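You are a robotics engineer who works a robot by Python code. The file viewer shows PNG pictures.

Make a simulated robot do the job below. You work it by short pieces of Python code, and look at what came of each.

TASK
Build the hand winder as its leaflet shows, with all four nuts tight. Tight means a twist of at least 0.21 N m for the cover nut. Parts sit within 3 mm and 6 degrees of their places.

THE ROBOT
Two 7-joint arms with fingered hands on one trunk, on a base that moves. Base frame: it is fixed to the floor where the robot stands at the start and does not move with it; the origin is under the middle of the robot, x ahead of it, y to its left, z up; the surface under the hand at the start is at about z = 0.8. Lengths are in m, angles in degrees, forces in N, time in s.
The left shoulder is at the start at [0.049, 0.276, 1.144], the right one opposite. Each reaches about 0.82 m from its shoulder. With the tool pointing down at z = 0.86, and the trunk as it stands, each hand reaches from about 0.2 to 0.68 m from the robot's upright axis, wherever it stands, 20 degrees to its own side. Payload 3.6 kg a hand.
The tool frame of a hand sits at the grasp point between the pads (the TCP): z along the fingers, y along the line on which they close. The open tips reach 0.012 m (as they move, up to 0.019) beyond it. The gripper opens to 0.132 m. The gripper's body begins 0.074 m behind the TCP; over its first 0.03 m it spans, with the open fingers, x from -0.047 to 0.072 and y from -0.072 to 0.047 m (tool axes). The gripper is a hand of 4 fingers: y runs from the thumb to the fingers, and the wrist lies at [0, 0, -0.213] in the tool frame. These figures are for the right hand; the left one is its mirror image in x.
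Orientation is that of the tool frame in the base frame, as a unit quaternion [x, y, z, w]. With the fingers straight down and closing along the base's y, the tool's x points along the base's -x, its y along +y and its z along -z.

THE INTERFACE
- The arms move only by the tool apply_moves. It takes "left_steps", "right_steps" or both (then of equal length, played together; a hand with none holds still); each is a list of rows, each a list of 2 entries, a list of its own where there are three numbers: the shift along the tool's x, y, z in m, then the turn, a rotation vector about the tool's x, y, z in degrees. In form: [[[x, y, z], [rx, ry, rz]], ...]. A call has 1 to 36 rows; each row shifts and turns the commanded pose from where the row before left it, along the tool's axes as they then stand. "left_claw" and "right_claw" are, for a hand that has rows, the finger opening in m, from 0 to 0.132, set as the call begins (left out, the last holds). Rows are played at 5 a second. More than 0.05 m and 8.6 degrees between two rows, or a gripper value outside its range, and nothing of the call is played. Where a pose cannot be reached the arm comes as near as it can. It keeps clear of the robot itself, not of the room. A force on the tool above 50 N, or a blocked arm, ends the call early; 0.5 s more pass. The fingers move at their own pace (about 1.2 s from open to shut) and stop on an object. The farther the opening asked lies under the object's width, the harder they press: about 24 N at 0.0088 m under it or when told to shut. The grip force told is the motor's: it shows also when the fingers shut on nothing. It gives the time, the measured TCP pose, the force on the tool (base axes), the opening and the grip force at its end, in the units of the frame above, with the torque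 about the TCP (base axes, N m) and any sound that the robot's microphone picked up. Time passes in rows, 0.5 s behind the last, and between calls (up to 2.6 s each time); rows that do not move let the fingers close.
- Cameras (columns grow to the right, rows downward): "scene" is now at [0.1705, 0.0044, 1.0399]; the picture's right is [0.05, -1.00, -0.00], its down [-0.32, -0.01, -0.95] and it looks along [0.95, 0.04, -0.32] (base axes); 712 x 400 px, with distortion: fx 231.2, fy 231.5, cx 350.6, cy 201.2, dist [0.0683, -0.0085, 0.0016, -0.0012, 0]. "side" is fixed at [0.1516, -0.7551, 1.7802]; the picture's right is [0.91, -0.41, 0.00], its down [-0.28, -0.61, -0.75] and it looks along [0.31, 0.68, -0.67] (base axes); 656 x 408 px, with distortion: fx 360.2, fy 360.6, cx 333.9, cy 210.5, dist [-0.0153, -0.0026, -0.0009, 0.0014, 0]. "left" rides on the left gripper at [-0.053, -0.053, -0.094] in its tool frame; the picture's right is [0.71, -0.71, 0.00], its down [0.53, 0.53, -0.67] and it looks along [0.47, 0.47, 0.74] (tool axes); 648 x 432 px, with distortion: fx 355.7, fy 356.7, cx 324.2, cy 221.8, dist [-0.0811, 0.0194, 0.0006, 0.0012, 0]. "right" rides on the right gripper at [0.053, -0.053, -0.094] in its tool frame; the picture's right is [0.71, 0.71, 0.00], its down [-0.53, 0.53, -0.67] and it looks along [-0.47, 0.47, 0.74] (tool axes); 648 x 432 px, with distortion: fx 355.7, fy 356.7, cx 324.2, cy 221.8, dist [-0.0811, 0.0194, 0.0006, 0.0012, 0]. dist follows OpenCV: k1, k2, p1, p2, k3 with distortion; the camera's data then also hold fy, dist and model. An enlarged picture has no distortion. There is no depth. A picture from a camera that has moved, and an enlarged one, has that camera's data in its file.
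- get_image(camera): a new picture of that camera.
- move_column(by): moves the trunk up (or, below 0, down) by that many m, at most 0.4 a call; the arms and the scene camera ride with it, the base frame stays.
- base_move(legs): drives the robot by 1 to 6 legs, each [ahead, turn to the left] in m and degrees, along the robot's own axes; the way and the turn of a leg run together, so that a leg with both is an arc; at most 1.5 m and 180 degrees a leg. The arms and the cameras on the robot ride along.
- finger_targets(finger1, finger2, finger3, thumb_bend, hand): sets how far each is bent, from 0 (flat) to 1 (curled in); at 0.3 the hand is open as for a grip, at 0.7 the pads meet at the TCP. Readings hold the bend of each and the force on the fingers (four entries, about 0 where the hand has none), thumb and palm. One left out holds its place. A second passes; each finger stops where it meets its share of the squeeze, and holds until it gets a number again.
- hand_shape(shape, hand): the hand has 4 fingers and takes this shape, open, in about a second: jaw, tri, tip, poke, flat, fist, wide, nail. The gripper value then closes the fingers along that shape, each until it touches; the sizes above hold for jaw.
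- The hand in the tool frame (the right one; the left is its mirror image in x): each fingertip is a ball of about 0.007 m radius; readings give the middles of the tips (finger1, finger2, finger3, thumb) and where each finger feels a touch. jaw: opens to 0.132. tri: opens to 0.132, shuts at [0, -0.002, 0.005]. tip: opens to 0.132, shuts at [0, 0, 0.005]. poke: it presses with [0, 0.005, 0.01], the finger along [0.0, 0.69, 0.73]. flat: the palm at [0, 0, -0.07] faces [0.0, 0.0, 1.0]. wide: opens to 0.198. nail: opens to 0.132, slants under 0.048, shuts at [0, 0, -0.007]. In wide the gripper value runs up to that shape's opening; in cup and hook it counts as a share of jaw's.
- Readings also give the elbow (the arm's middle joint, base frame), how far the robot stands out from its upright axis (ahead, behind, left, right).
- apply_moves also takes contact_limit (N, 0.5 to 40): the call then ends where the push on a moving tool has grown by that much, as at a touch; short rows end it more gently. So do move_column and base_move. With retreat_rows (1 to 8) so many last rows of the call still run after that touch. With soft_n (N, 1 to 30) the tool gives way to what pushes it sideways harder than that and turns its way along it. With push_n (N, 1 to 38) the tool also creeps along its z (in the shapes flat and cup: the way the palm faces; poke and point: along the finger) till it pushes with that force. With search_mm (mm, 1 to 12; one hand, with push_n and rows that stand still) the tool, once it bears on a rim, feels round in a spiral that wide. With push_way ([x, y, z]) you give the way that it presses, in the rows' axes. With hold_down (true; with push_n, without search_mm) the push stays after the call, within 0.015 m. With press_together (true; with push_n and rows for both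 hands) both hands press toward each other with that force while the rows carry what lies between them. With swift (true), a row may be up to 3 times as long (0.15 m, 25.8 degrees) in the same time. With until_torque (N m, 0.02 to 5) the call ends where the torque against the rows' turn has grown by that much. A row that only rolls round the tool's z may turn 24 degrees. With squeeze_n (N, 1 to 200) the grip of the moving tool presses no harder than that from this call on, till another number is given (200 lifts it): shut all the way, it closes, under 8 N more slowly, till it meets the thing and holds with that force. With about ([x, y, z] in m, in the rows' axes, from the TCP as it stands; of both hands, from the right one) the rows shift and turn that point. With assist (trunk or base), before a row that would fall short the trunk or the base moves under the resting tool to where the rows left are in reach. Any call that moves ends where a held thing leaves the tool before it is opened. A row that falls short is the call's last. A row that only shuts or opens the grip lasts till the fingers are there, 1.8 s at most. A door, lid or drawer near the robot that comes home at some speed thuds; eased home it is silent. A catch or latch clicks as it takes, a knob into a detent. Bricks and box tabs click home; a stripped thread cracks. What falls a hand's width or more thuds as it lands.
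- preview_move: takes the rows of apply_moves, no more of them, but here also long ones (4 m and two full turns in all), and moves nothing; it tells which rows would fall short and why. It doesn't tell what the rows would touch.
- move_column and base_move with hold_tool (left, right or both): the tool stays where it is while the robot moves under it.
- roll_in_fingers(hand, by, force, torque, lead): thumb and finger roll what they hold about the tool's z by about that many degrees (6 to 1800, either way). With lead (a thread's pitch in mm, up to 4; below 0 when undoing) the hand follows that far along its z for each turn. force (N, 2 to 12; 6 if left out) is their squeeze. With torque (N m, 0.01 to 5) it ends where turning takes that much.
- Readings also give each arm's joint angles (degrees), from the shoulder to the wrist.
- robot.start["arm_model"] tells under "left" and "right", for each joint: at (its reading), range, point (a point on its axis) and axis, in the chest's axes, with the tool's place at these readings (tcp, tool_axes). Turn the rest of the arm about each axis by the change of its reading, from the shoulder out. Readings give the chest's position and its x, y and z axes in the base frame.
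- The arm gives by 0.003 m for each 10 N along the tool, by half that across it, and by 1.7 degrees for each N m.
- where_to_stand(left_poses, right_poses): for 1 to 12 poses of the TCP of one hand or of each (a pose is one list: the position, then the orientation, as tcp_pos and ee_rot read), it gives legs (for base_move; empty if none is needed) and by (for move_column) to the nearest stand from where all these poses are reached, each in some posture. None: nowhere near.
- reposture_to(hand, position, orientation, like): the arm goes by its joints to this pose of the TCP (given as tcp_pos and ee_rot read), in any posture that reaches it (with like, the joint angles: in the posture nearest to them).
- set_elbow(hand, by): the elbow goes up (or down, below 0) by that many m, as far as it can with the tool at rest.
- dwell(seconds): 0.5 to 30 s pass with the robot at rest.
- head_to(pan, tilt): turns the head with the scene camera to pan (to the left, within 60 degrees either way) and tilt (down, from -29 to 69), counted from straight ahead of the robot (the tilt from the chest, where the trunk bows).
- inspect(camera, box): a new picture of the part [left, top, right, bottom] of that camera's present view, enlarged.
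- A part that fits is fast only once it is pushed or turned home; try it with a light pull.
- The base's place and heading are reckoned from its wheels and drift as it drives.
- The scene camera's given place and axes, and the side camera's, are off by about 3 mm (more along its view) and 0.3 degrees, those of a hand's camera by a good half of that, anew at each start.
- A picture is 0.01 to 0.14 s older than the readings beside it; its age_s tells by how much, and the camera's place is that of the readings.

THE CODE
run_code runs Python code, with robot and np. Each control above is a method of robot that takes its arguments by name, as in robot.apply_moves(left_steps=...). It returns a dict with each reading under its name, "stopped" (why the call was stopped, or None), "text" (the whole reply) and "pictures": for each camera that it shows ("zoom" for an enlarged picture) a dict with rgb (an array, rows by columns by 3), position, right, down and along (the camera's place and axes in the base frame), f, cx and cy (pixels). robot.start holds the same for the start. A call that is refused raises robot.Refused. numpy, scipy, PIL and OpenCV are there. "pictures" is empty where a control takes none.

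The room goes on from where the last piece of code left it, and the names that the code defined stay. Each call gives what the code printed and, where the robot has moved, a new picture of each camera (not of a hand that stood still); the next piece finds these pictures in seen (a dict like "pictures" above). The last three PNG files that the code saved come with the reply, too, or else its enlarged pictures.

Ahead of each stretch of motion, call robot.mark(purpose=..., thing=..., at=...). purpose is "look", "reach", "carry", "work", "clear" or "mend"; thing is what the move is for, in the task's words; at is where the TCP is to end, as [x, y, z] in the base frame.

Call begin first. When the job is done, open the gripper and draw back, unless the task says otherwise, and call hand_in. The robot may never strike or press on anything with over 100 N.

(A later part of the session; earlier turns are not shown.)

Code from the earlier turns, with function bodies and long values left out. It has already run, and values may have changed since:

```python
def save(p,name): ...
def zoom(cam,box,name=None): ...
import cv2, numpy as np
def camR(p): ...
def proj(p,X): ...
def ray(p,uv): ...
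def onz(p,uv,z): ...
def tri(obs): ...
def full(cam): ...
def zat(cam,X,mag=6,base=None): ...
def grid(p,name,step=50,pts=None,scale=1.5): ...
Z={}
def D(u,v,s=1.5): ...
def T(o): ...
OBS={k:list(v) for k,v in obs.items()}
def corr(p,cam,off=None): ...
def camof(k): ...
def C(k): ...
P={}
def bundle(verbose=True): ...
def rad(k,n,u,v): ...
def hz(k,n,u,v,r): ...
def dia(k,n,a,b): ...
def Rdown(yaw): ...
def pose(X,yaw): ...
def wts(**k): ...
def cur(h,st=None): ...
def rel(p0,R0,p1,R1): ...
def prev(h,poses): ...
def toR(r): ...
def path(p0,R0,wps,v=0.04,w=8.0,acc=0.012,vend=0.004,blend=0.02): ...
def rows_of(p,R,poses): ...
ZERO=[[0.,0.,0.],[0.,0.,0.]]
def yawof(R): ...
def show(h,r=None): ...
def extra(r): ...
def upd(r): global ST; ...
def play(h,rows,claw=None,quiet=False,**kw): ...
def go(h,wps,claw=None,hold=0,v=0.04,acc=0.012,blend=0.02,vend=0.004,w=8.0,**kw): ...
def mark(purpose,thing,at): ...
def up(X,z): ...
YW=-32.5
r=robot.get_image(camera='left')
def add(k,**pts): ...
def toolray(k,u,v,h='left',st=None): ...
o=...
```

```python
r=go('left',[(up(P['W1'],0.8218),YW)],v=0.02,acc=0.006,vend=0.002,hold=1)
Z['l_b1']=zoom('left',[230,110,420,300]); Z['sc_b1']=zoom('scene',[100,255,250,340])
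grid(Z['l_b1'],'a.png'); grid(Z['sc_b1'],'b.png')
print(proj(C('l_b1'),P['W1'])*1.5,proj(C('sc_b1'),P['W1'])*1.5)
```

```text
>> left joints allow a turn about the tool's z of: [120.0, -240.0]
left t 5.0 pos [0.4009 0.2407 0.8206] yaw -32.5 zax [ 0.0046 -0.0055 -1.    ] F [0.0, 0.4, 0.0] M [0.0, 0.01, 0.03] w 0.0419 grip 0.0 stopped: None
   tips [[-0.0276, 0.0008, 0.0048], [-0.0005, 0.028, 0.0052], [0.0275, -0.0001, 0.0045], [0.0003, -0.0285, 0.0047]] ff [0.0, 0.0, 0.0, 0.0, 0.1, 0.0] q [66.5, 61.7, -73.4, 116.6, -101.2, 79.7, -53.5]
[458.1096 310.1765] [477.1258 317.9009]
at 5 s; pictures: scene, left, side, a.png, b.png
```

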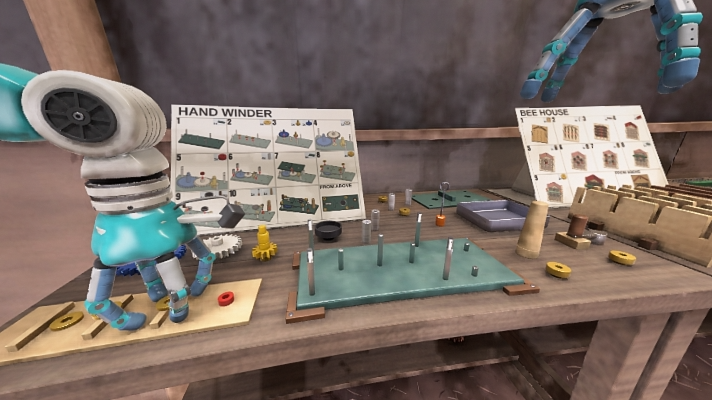

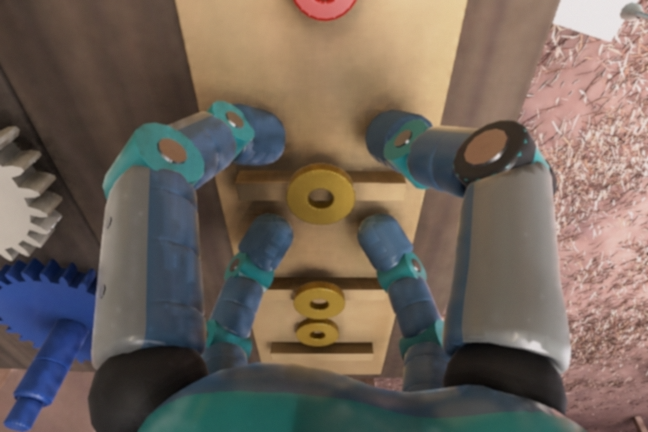

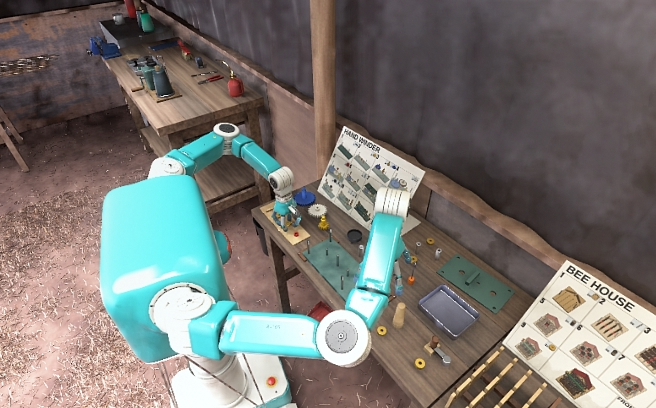

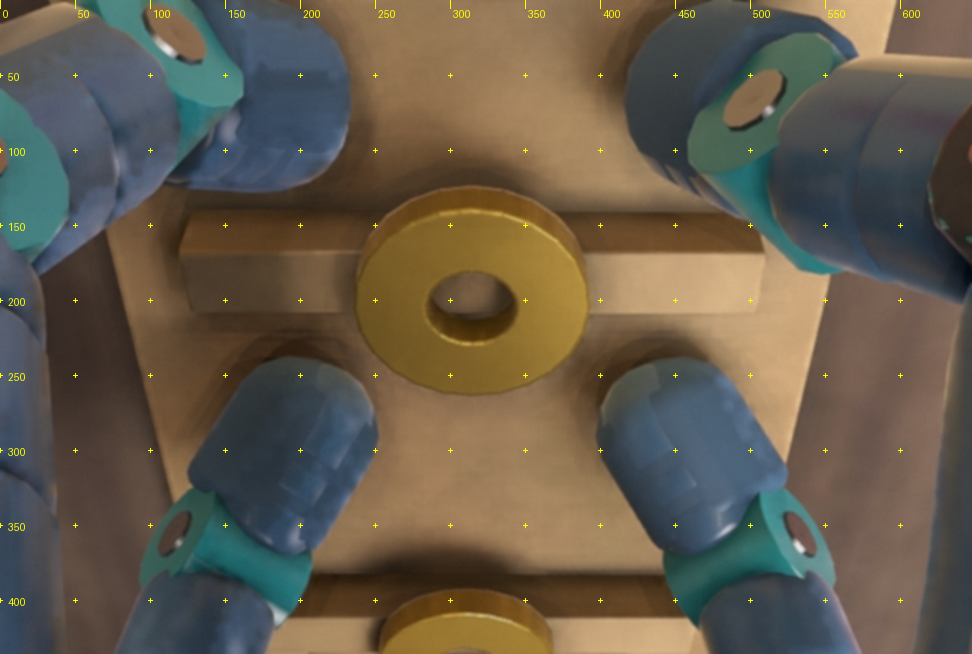

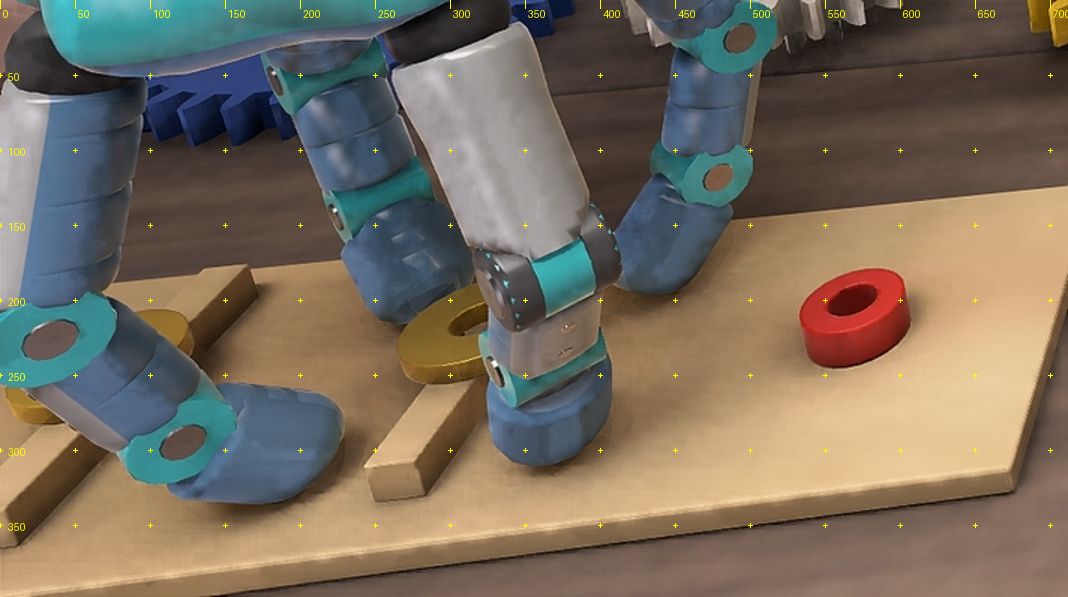

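```python
r=play('left',[ZERO],claw=0.0,squeeze_n=10)
Z['l_b2']=zoom('left',[250,130,400,260]); Z['sc_b2']=zoom('scene',[110,265,230,335])
grid(Z['l_b2'],'a.png'); grid(Z['sc_b2'],'b.png')
```

```text
>> left joints allow a turn about the tool's z of: [120.0, -240.0]
left t 6.9 pos [0.4005 0.2411 0.8209] yaw -32.5 zax [ 0.0052 -0.0036 -1.    ] F [0.0, 1.5, 0.5] M [-0.05, -0.01, -0.09] w 0.0176 grip 10.0 stopped: None
   tips [[-0.0113, -0.0001, 0.0028], [0.0, 0.0117, 0.003], [0.0106, 0.0003, 0.0038], [0.0004, -0.0089, 0.0022]] ff [10.4, 8.0, 7.6, 0.0, 4.7, 0.0] q [66.5, 61.8, -73.4, 116.7, -101.2, 79.8, -53.5]
at 7 s; pictures: scene, left, side, a.png, b.png
```

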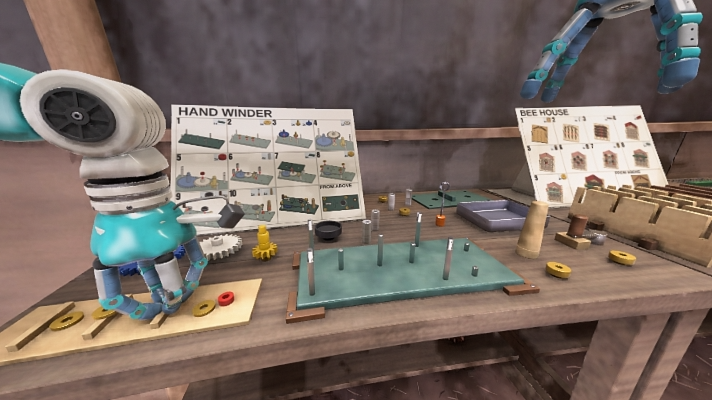

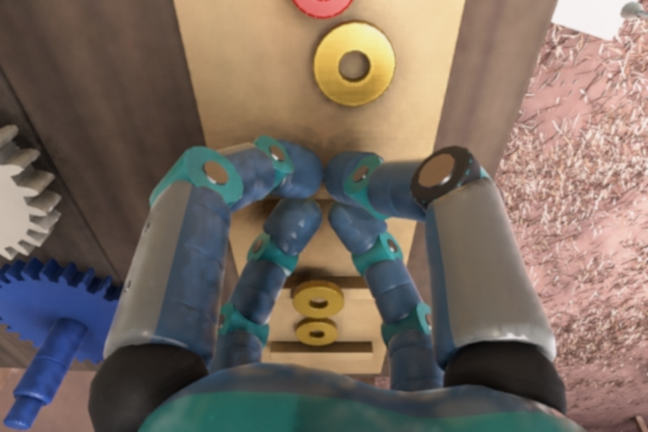

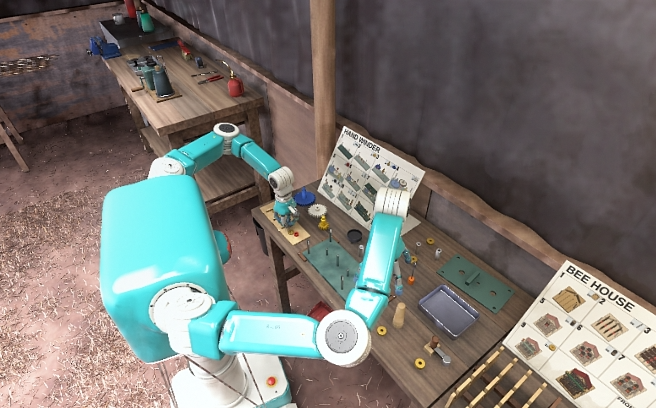

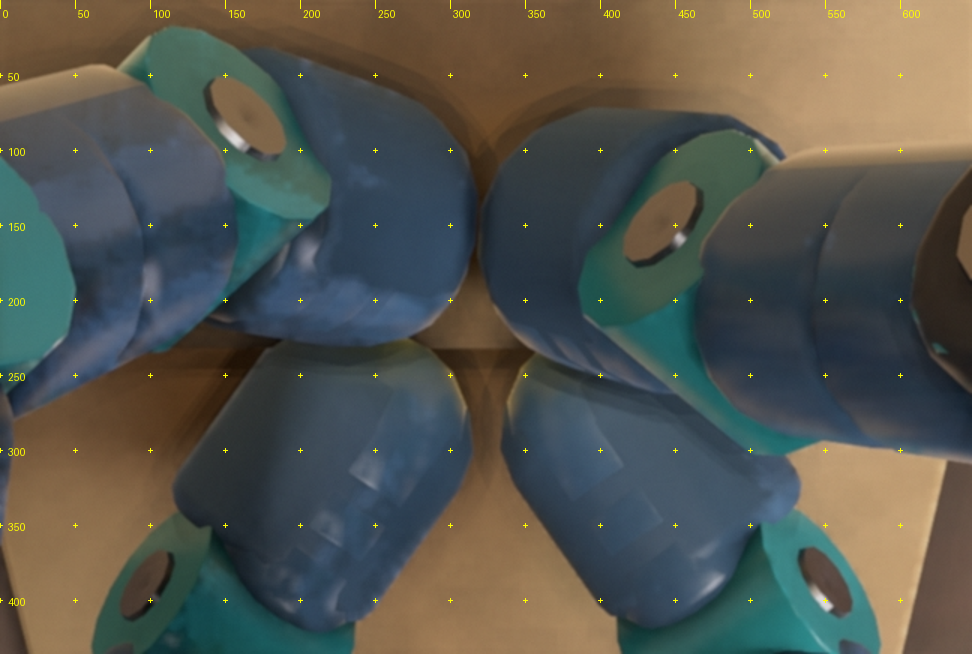

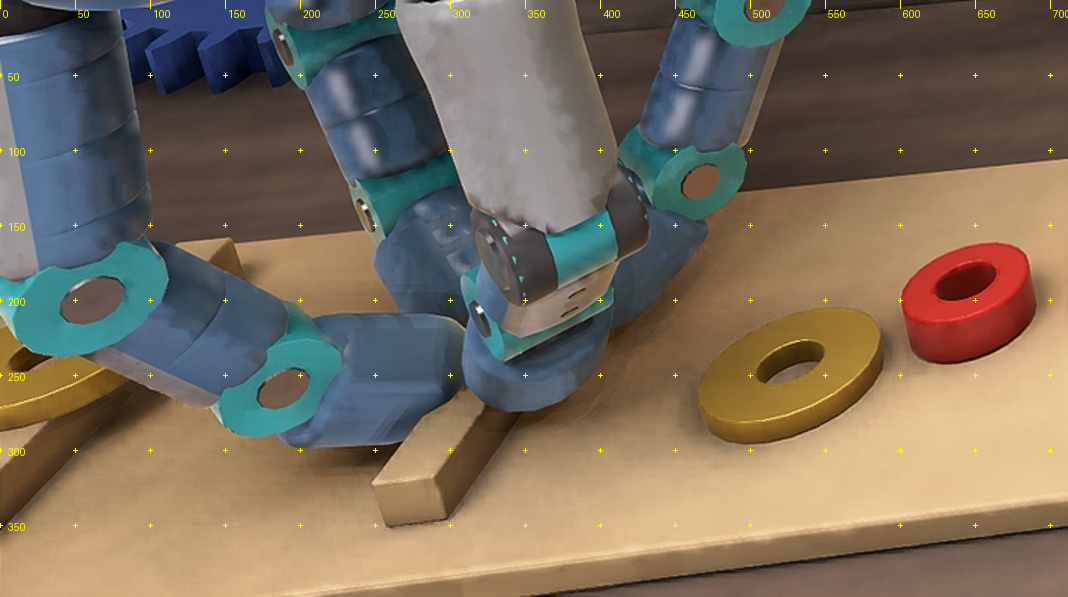

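```python
Z['l_b3']=zoom('left',[280,0,430,120]); grid(Z['l_b3'],'a.png')
W1b=onz(C('sc_b2'),D(790,362),P['W3'][2]); print(W1b, P['RED'], W1b-P['RED'])
mark('mend','washer',up(W1b,0.81))
p,R=cur('left')
r=go('left',[(up(p,0.845),YW),(up(W1b,0.865),-77.5)],claw=0.04)
r=upd(robot.hand_shape(shape='nail',hand='left')); show('left')
```

```text
[0.4009 0.1991 0.8102] [0.4148 0.1792 0.814 ] [-0.0139  0.0199 -0.0038]
   >> left joints allow a turn about the tool's z of: [80.0, -270.0]
left t 9.6 pos [0.4026 0.1989 0.8636] yaw -77.3 zax [-0.0016  0.0012 -1.    ] F [-0.5, 0.3, 0.8] M [0.0, 0.02, 0.01] w 0.0393 grip 0.0 stopped: None
   tips [[-0.0274, -0.0001, 0.005], [-0.0003, 0.0258, 0.0046], [0.026, -0.0008, 0.0048], [-0.0005, -0.0274, 0.0057]] ff [0.0, 0.0, 0.0, 0.0, 0.0, 0.1] q [72.8, 56.3, -73.3, 116.1, -97.0, 83.8, -92.7]
left t 10.5 pos [0.4026 0.1988 0.8636] yaw -77.2 zax [-0.0016  0.0012 -1.    ] F [0.2, -0.1, 0.1] M [-0.01, -0.01, 0.01] w 0.1252 grip 0.0 stopped: None
   tips [[-0.0929, 0.0007, -0.007], [-0.0002, 0.0726, 0.0059], [0.0938, -0.0002, -0.007], [0.0001, -0.0727, 0.0056]] ff [0.0, 0.1, 0.0, 0.0, 0.0, 0.0] q [72.8, 56.3, -73.3, 116.1, -97.0, 83.8, -92.6]
at 11 s; pictures: scene, left, side, a.png
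```

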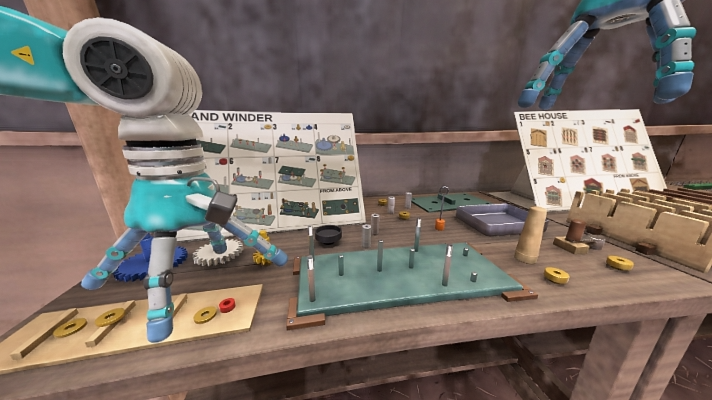

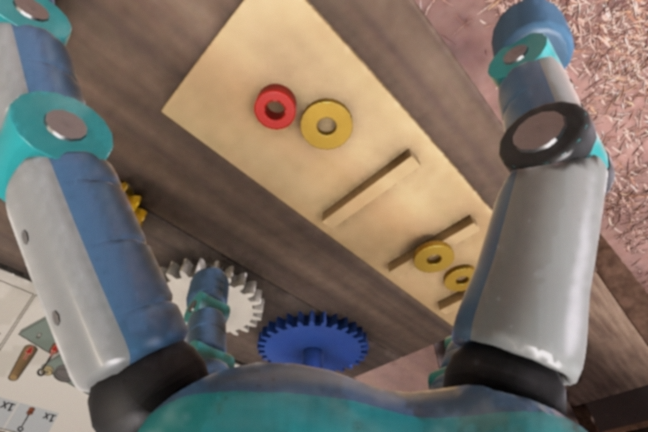

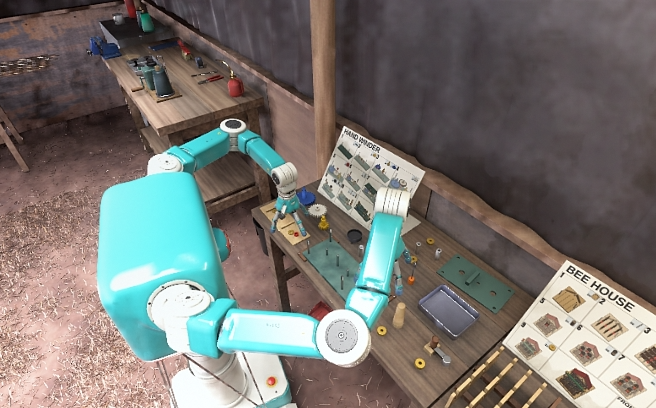

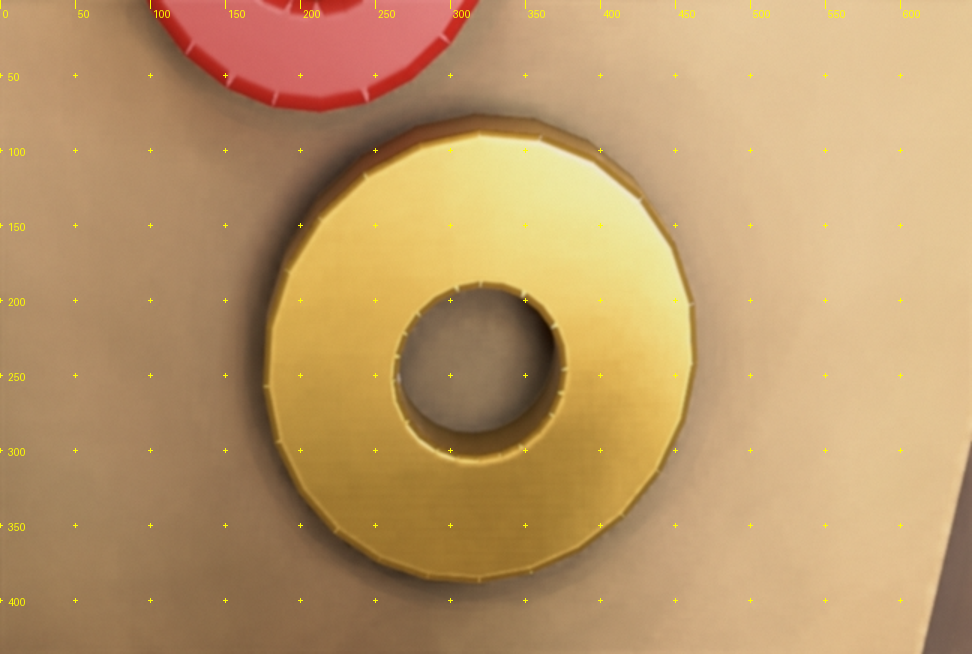

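```python
Z['l_c1']=zoom('left',[150,20,500,330]); grid(Z['l_c1'],'c.png',pts=[P[n] for n in ['RED','BC','W2','W3']]+[W1b])
OBS['W1b']=[('sc_b2',790,362),('l_b3',480,373)]
print(T([('sc_b2',790,362),('l_b3',480,373)]),tri([(C('sc_b2'),D(790,362)),(C('l_b3'),D(480,373))]))
r=go('left',[(up(W1b,0.835),-55)],claw=0.034,v=0.02,acc=0.006,hold=3)
Z['l_c2']=zoom('left',[200,60,450,260]); Z['sc_c2']=zoom('scene',[90,230,310,350])
grid(Z['l_c2'],'a.png',pts=[W1b,P['RED']]); grid(Z['sc_c2'],'b.png',pts=[W1b,P['RED']])
```

```text
(array([0.4012, 0.1971, 0.813 ]), [np.float64(0.3), np.float64(0.3)]) (array([0.4001, 0.1985, 0.8109]), [np.float64(0.1), np.float64(0.1)])
   >> left joints allow a turn about the tool's z of: [100.0, -250.0]
left t 12.8 pos [0.4003 0.1988 0.8348] yaw -54.9 zax [ 0.0018 -0.0009 -1.    ] F [-0.1, -0.2, 0.8] M [0.01, -0.02, 0.01] w 0.0346 grip 0.1 stopped: None
   tips [[-0.0949, -0.0002, -0.0094], [0.0, 0.0214, -0.0078], [0.0961, -0.0001, -0.008], [-0.0001, -0.029, -0.0055]] ff [0.1, 0.0, 0.0, 0.0, 0.0, 0.0] q [69.1, 54.9, -73.9, 115.2, -101.1, 82.4, -70.5]
at 13 s; pictures: scene, left, side, c.png, a.png, b.png
```

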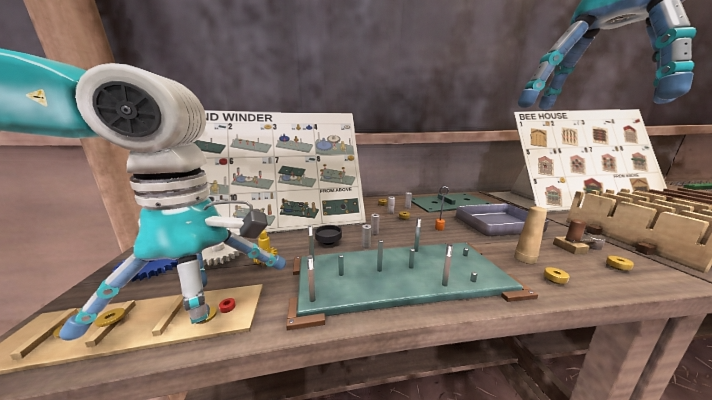

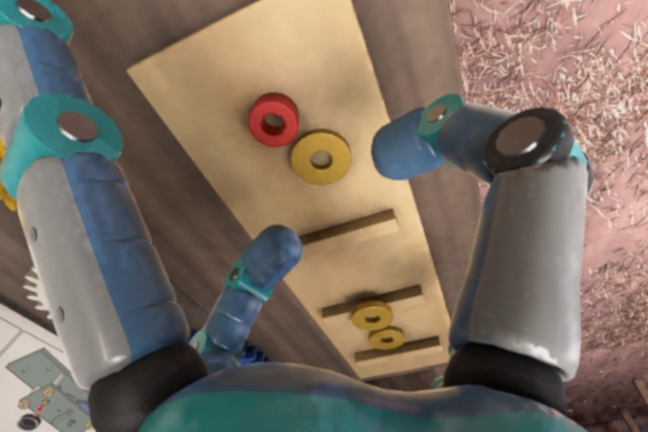

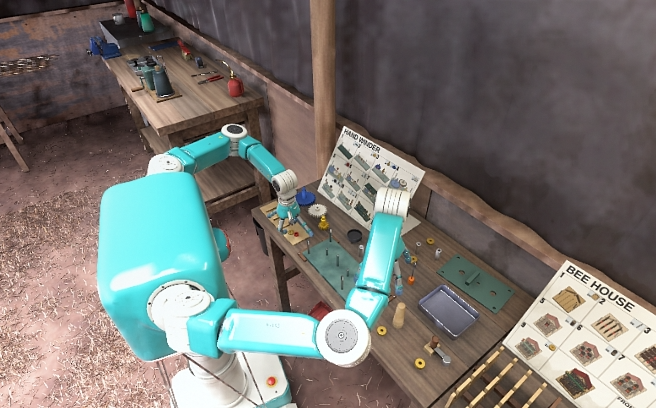

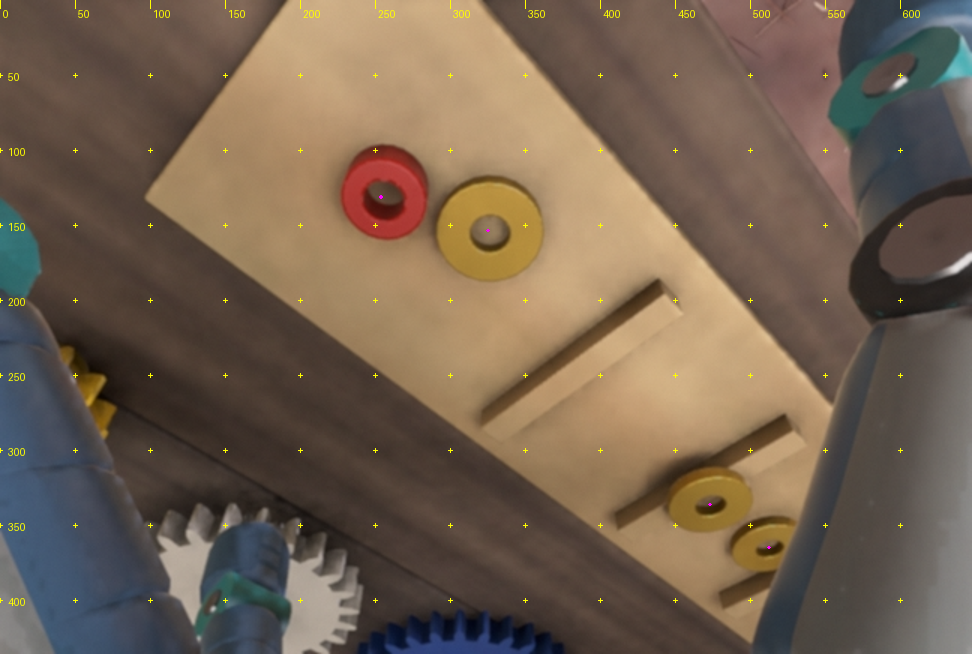

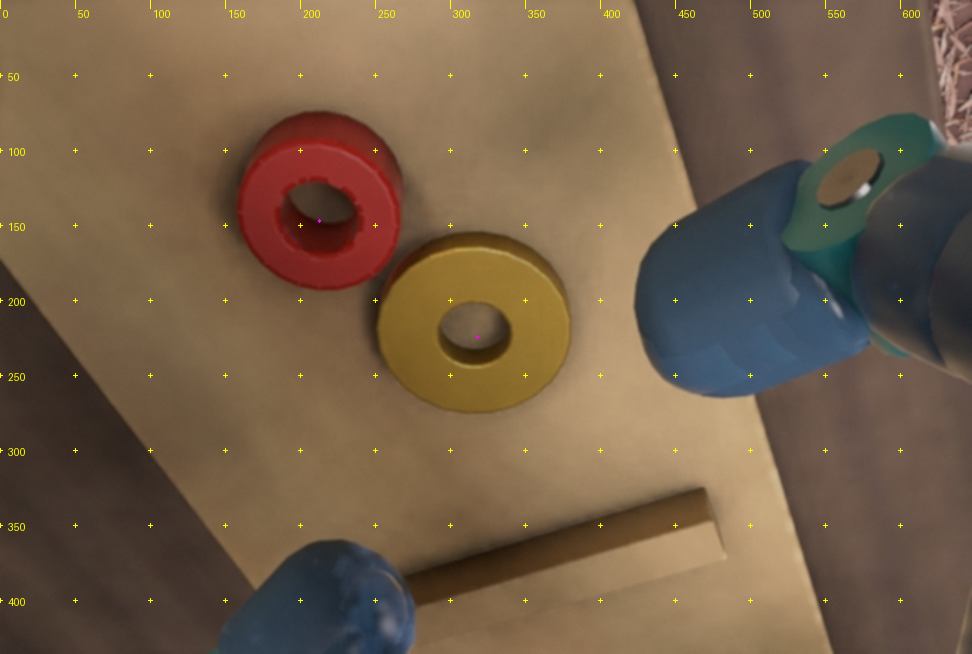

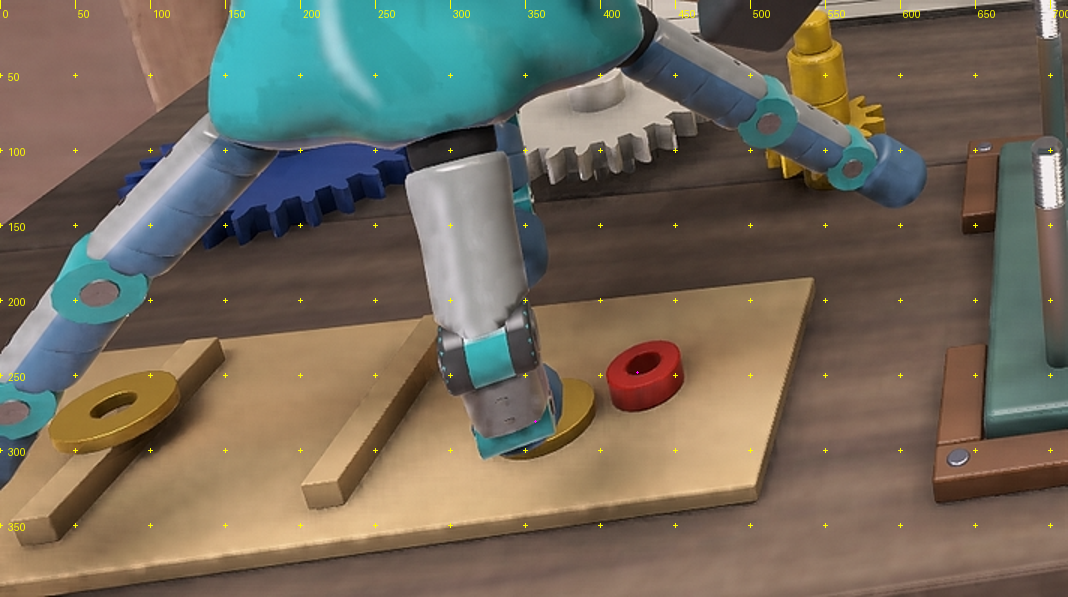

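```python
def gr(k,name,pts=None):
    q=C(k); grid(q,name,pts=pts)
def snap(k,box,name=None,pts=None):
    Z[k]=zoom(camof(k),box)
    if name: gr(k,name,pts)
W1c=onz(C('l_c2'),D(475,333),0.8102); print(W1c)
Rg=Rdown(-55); tgt=W1c-Rg.apply([0,-0.003,0]); tgt[2]=0.812
r=go('left',[(tgt,-55)],v=0.012,acc=0.004,vend=0.002)
r=play('left',[ZERO]*4,push_n=3)
snap('l_c3',[220,110,430,290],'a.png'); snap('sc_c3',[130,270,280,350],'b.png')
```

```text
[0.4007 0.1997 0.8102]
   >> left joints allow a turn about the tool's z of: [100.0, -260.0]
left t 14.3 pos [0.4044 0.2019 0.8136] yaw -54.9 zax [ 0.0018 -0.0009 -1.    ] F [-0.5, 0.0, -0.4] M [0.03, 0.0, -0.03] w 0.0347 grip 0.1 stopped: None
   tips [[-0.0901, -0.0002, -0.004], [-0.0005, 0.024, -0.0066], [0.0961, -0.0001, -0.008], [-0.0001, -0.0242, -0.0066]] ff [0.1, 0.1, 0.0, 0.0, 0.1, 0.0] q [67.2, 53.9, -75.2, 113.1, -103.5, 80.6, -71.6]
   >> left joints allow a turn about the tool's z of: [100.0, -260.0]
left t 15.4 pos [0.4033 0.2006 0.8081] yaw -54.9 zax [ 0.0018 -0.0009 -1.    ] F [-0.6, -0.2, -0.5] M [0.01, -0.01, -0.03] w 0.0347 grip 0.1 stopped: None
   tips [[-0.0901, -0.0002, -0.004], [-0.0005, 0.024, -0.0066], [0.0961, -0.0001, -0.008], [-0.0001, -0.0242, -0.0066]] ff [0.1, 0.0, 0.1, 0.1, 0.0, 0.0] q [66.8, 53.6, -75.5, 113.0, -104.2, 80.3, -71.6]
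at 15 s; pictures: scene, left, side, a.png, b.png
```

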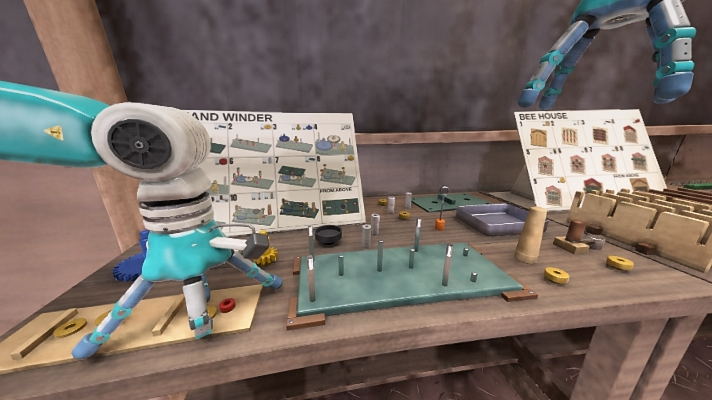

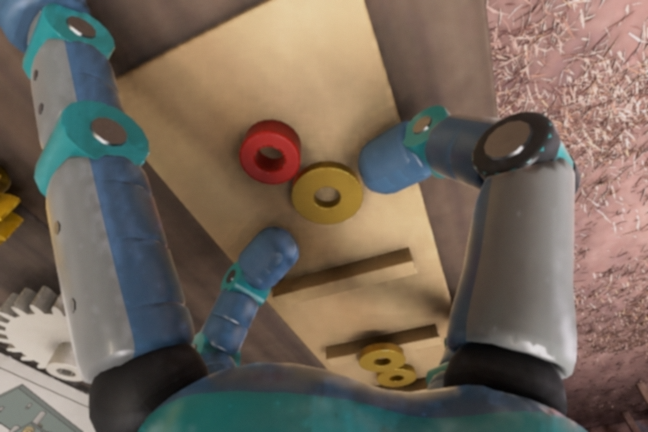

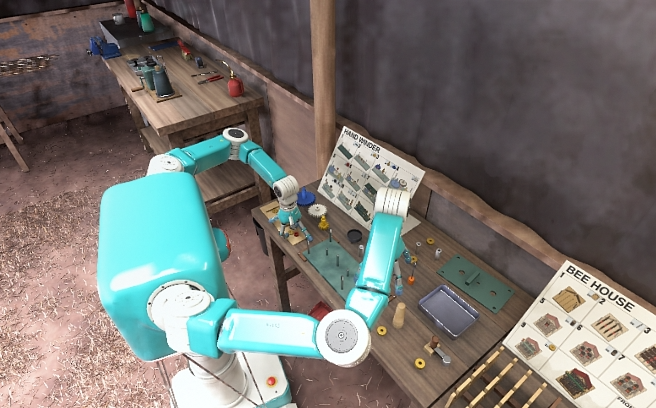

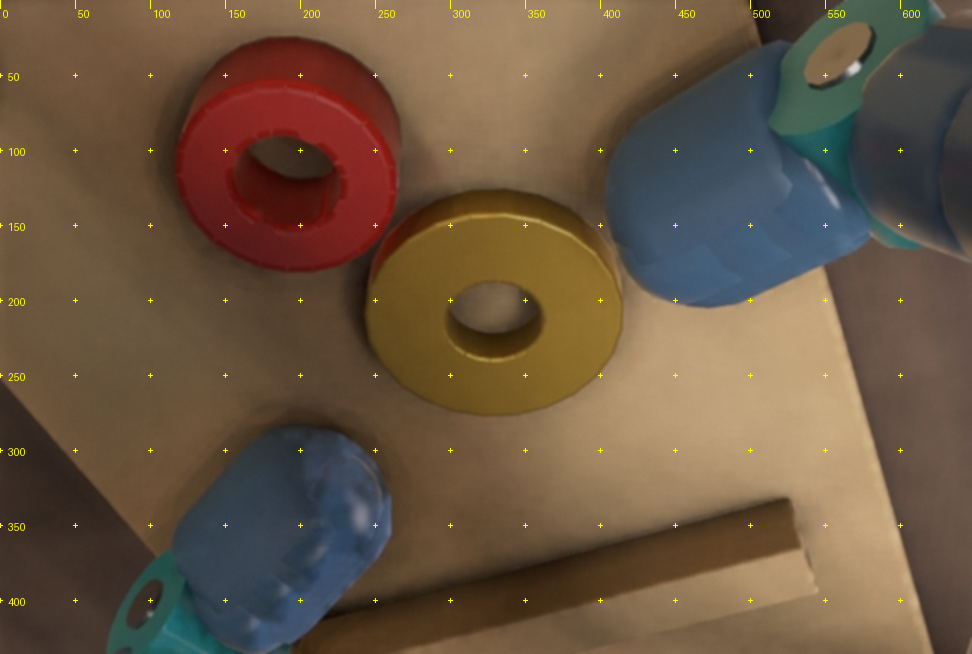

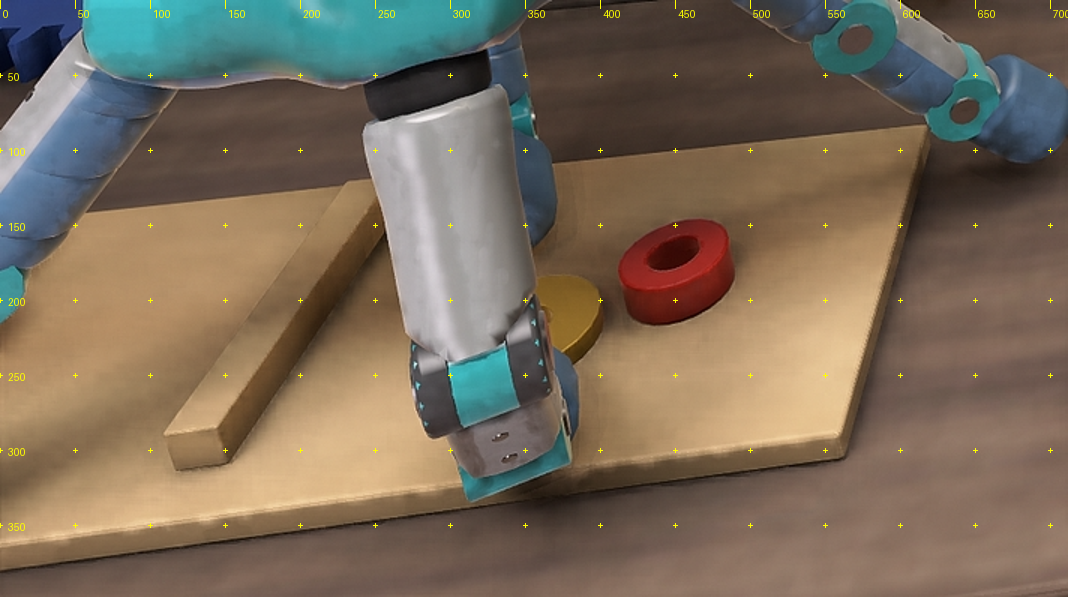

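```python
def intool(k,u,v,z,h='left'):
    p,R=cur(h); X=onz(C(k),D(u,v),z); return R.inv().apply(X-p),X
t,X=intool('l_c3',494,321,0.8102); print(t,X)
r=play('left',[[[t[0]/2,t[1]/2,0],[0,0,0]]]*2+[ZERO]*3,push_n=3)
```

```text
[-0.     -0.003  -0.0021] [0.4008 0.1989 0.8102]
   >> left joints allow a turn about the tool's z of: [100.0, -260.0]
left t 16.6 pos [0.4006 0.1981 0.8059] yaw -54.9 zax [ 0.0035 -0.0018 -1.    ] F [-0.4, 1.3, 5.3] M [0.01, 0.02, -0.01] w 0.0349 grip 0.2 stopped: None
   tips [[-0.0901, -0.0002, -0.004], [-0.0005, 0.024, -0.0066], [0.0961, -0.0001, -0.008], [-0.0001, -0.0227, -0.0064]] ff [0.1, 2.0, 0.0, 0.0, 2.4, 0.0] q [66.4, 53.2, -75.8, 113.0, -104.8, 80.1, -71.1]
at 17 s; pictures: scene, left, side
```

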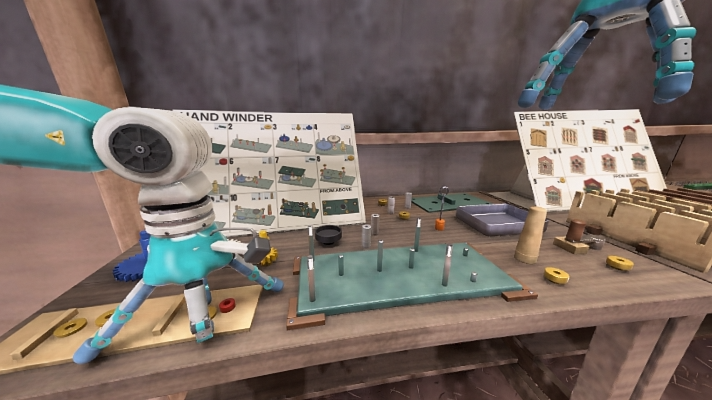

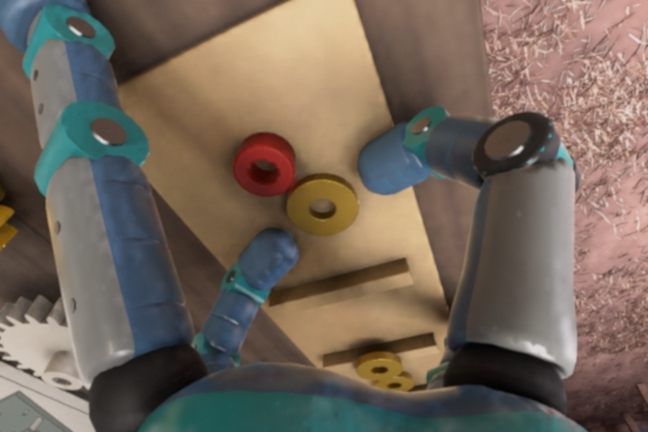

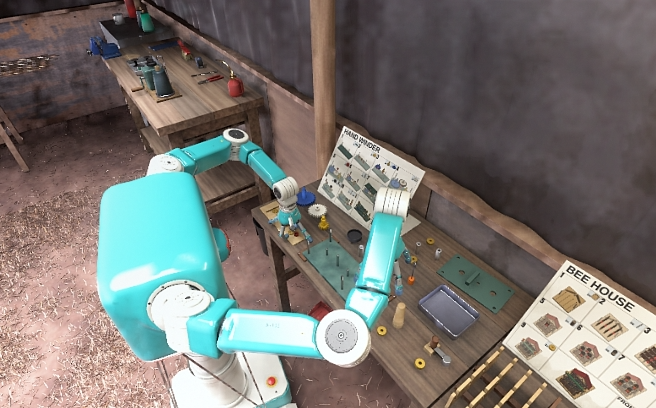

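```python
r=play('left',[ZERO],claw=0.0,squeeze_n=5,push_n=3)
snap('l_c4',[240,130,410,280],'a.png')
```

```text
>> left joints allow a turn about the tool's z of: [100.0, -260.0]
left t 17.3 pos [0.4004 0.1978 0.8058] yaw -54.9 zax [ 0.0035 -0.0018 -1.    ] F [0.5, 0.2, 3.7] M [-0.01, -0.02, 0.03] w 0.0258 grip 0.0 stopped: None
   tips [[-0.0964, 0.0004, -0.0088], [0.0004, 0.0194, -0.0073], [0.0961, -0.0001, -0.008], [0.0005, -0.0177, -0.0071]] ff [0.0, 2.1, 0.0, 0.0, 2.3, 0.0] q [66.4, 53.2, -75.8, 113.0, -104.8, 80.0, -71.1]
at 17 s; pictures: scene, left, side, a.png
```

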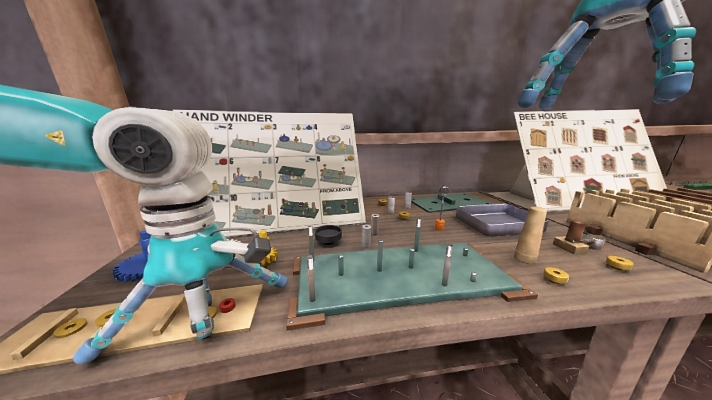

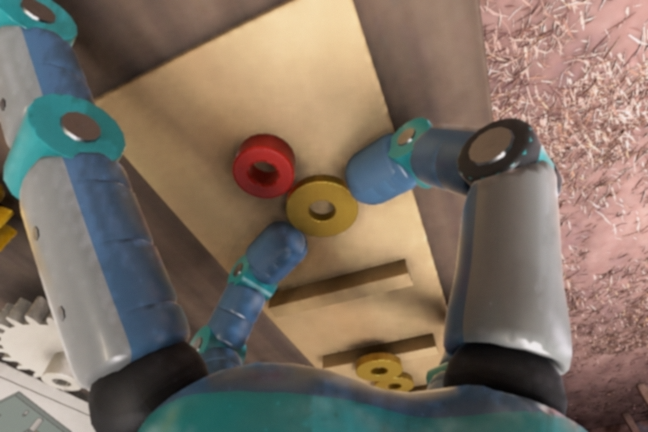

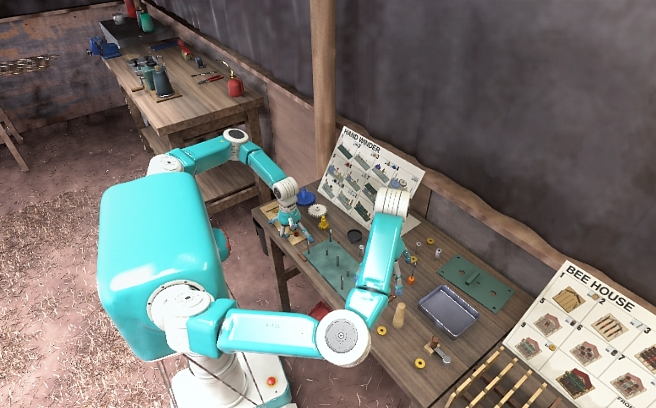

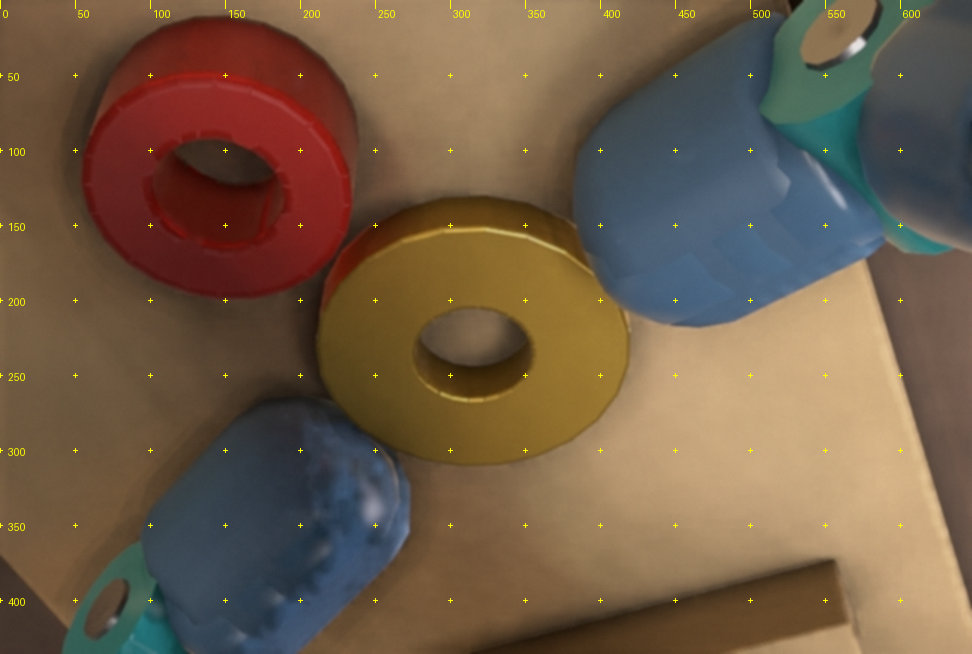

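```python
mark('carry','washer',up(P['A2'],0.8165))
r=play('left',[[[0,0,-0.004],[0,0,0]]]+[[[0,0,-0.008],[0,0,0]]]*4)
snap('l_c5',[240,130,410,280],'a.png'); snap('sc_c5',[130,230,280,330],'b.png')
```

```text
>> left joints allow a turn about the tool's z of: [100.0, -250.0]
left t 18.7 pos [0.3992 0.1991 0.8407] yaw -54.9 zax [ 0.0018 -0.0009 -1.    ] F [0.6, 0.0, 0.4] M [0.0, 0.02, -0.01] w 0.0169 grip 5.0 stopped: None
   tips [[-0.0854, 0.0002, -0.0005], [-0.0004, 0.0155, -0.0066], [0.0871, 0.0002, -0.0015], [0.0001, -0.0158, -0.0066]] ff [0.0, 4.6, 0.1, 0.1, 4.5, 0.0] q [69.4, 55.2, -73.4, 115.5, -100.6, 82.9, -70.6]
at 19 s; pictures: scene, left, side, a.png, b.png
```

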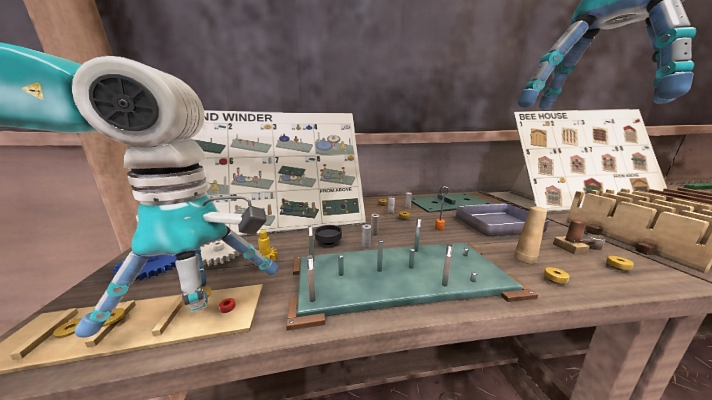

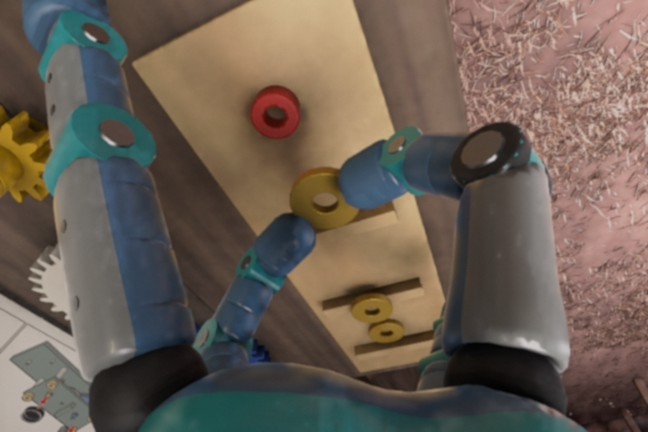

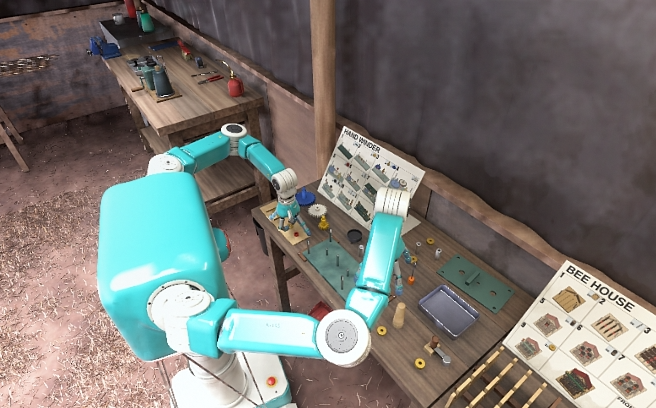

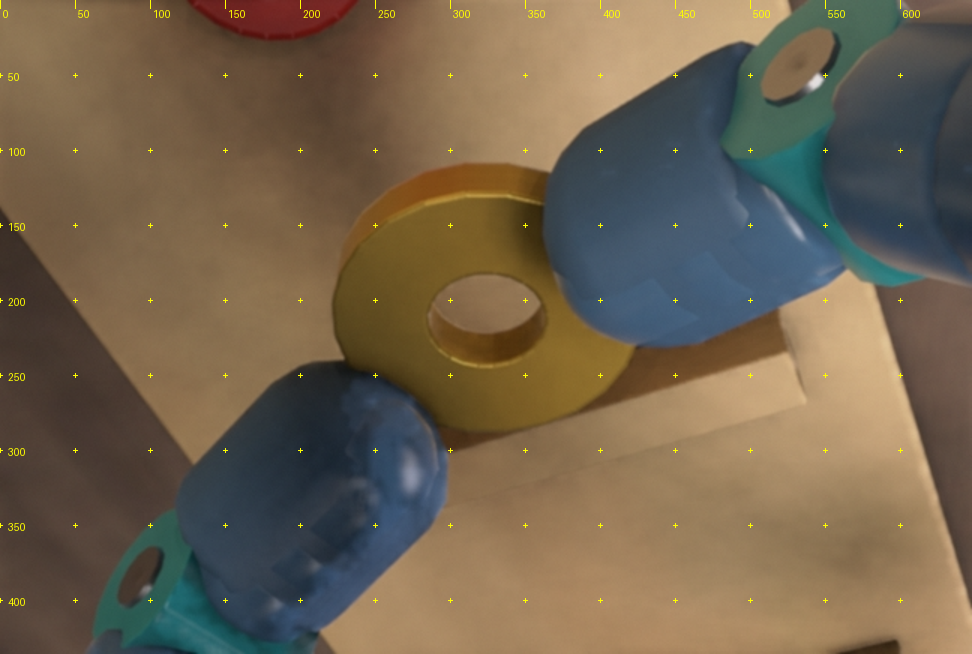

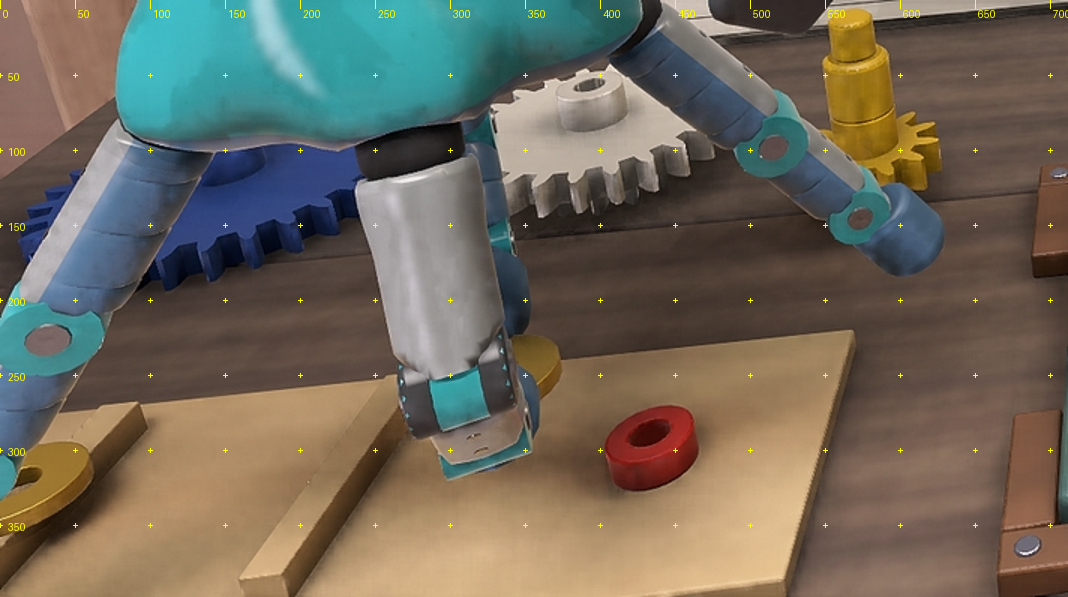

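```python
r=upd(robot.dwell(seconds=1.5)); show('left')
snap('l_c6',[240,130,410,280],'a.png')
Z['sd_c6']=zat('side',cur('left')[0],8); gr('sd_c6','b.png')
```

```text
left t 20.2 pos [0.3992 0.1993 0.8406] yaw -54.9 zax [ 0.0018 -0.0009 -1.    ] F [0.0, 0.7, 0.1] M [0.0, -0.02, -0.03] w 0.0169 grip 4.8 stopped: None
   tips [[-0.0817, 0.0, 0.002], [-0.0004, 0.0155, -0.0066], [0.0871, 0.0002, -0.0015], [0.0001, -0.0158, -0.0066]] ff [0.0, 4.6, 0.0, 0.0, 4.5, 0.1] q [69.4, 55.2, -73.4, 115.4, -100.6, 82.9, -70.6]
at 20 s; pictures: scene, side, a.png, b.png
```

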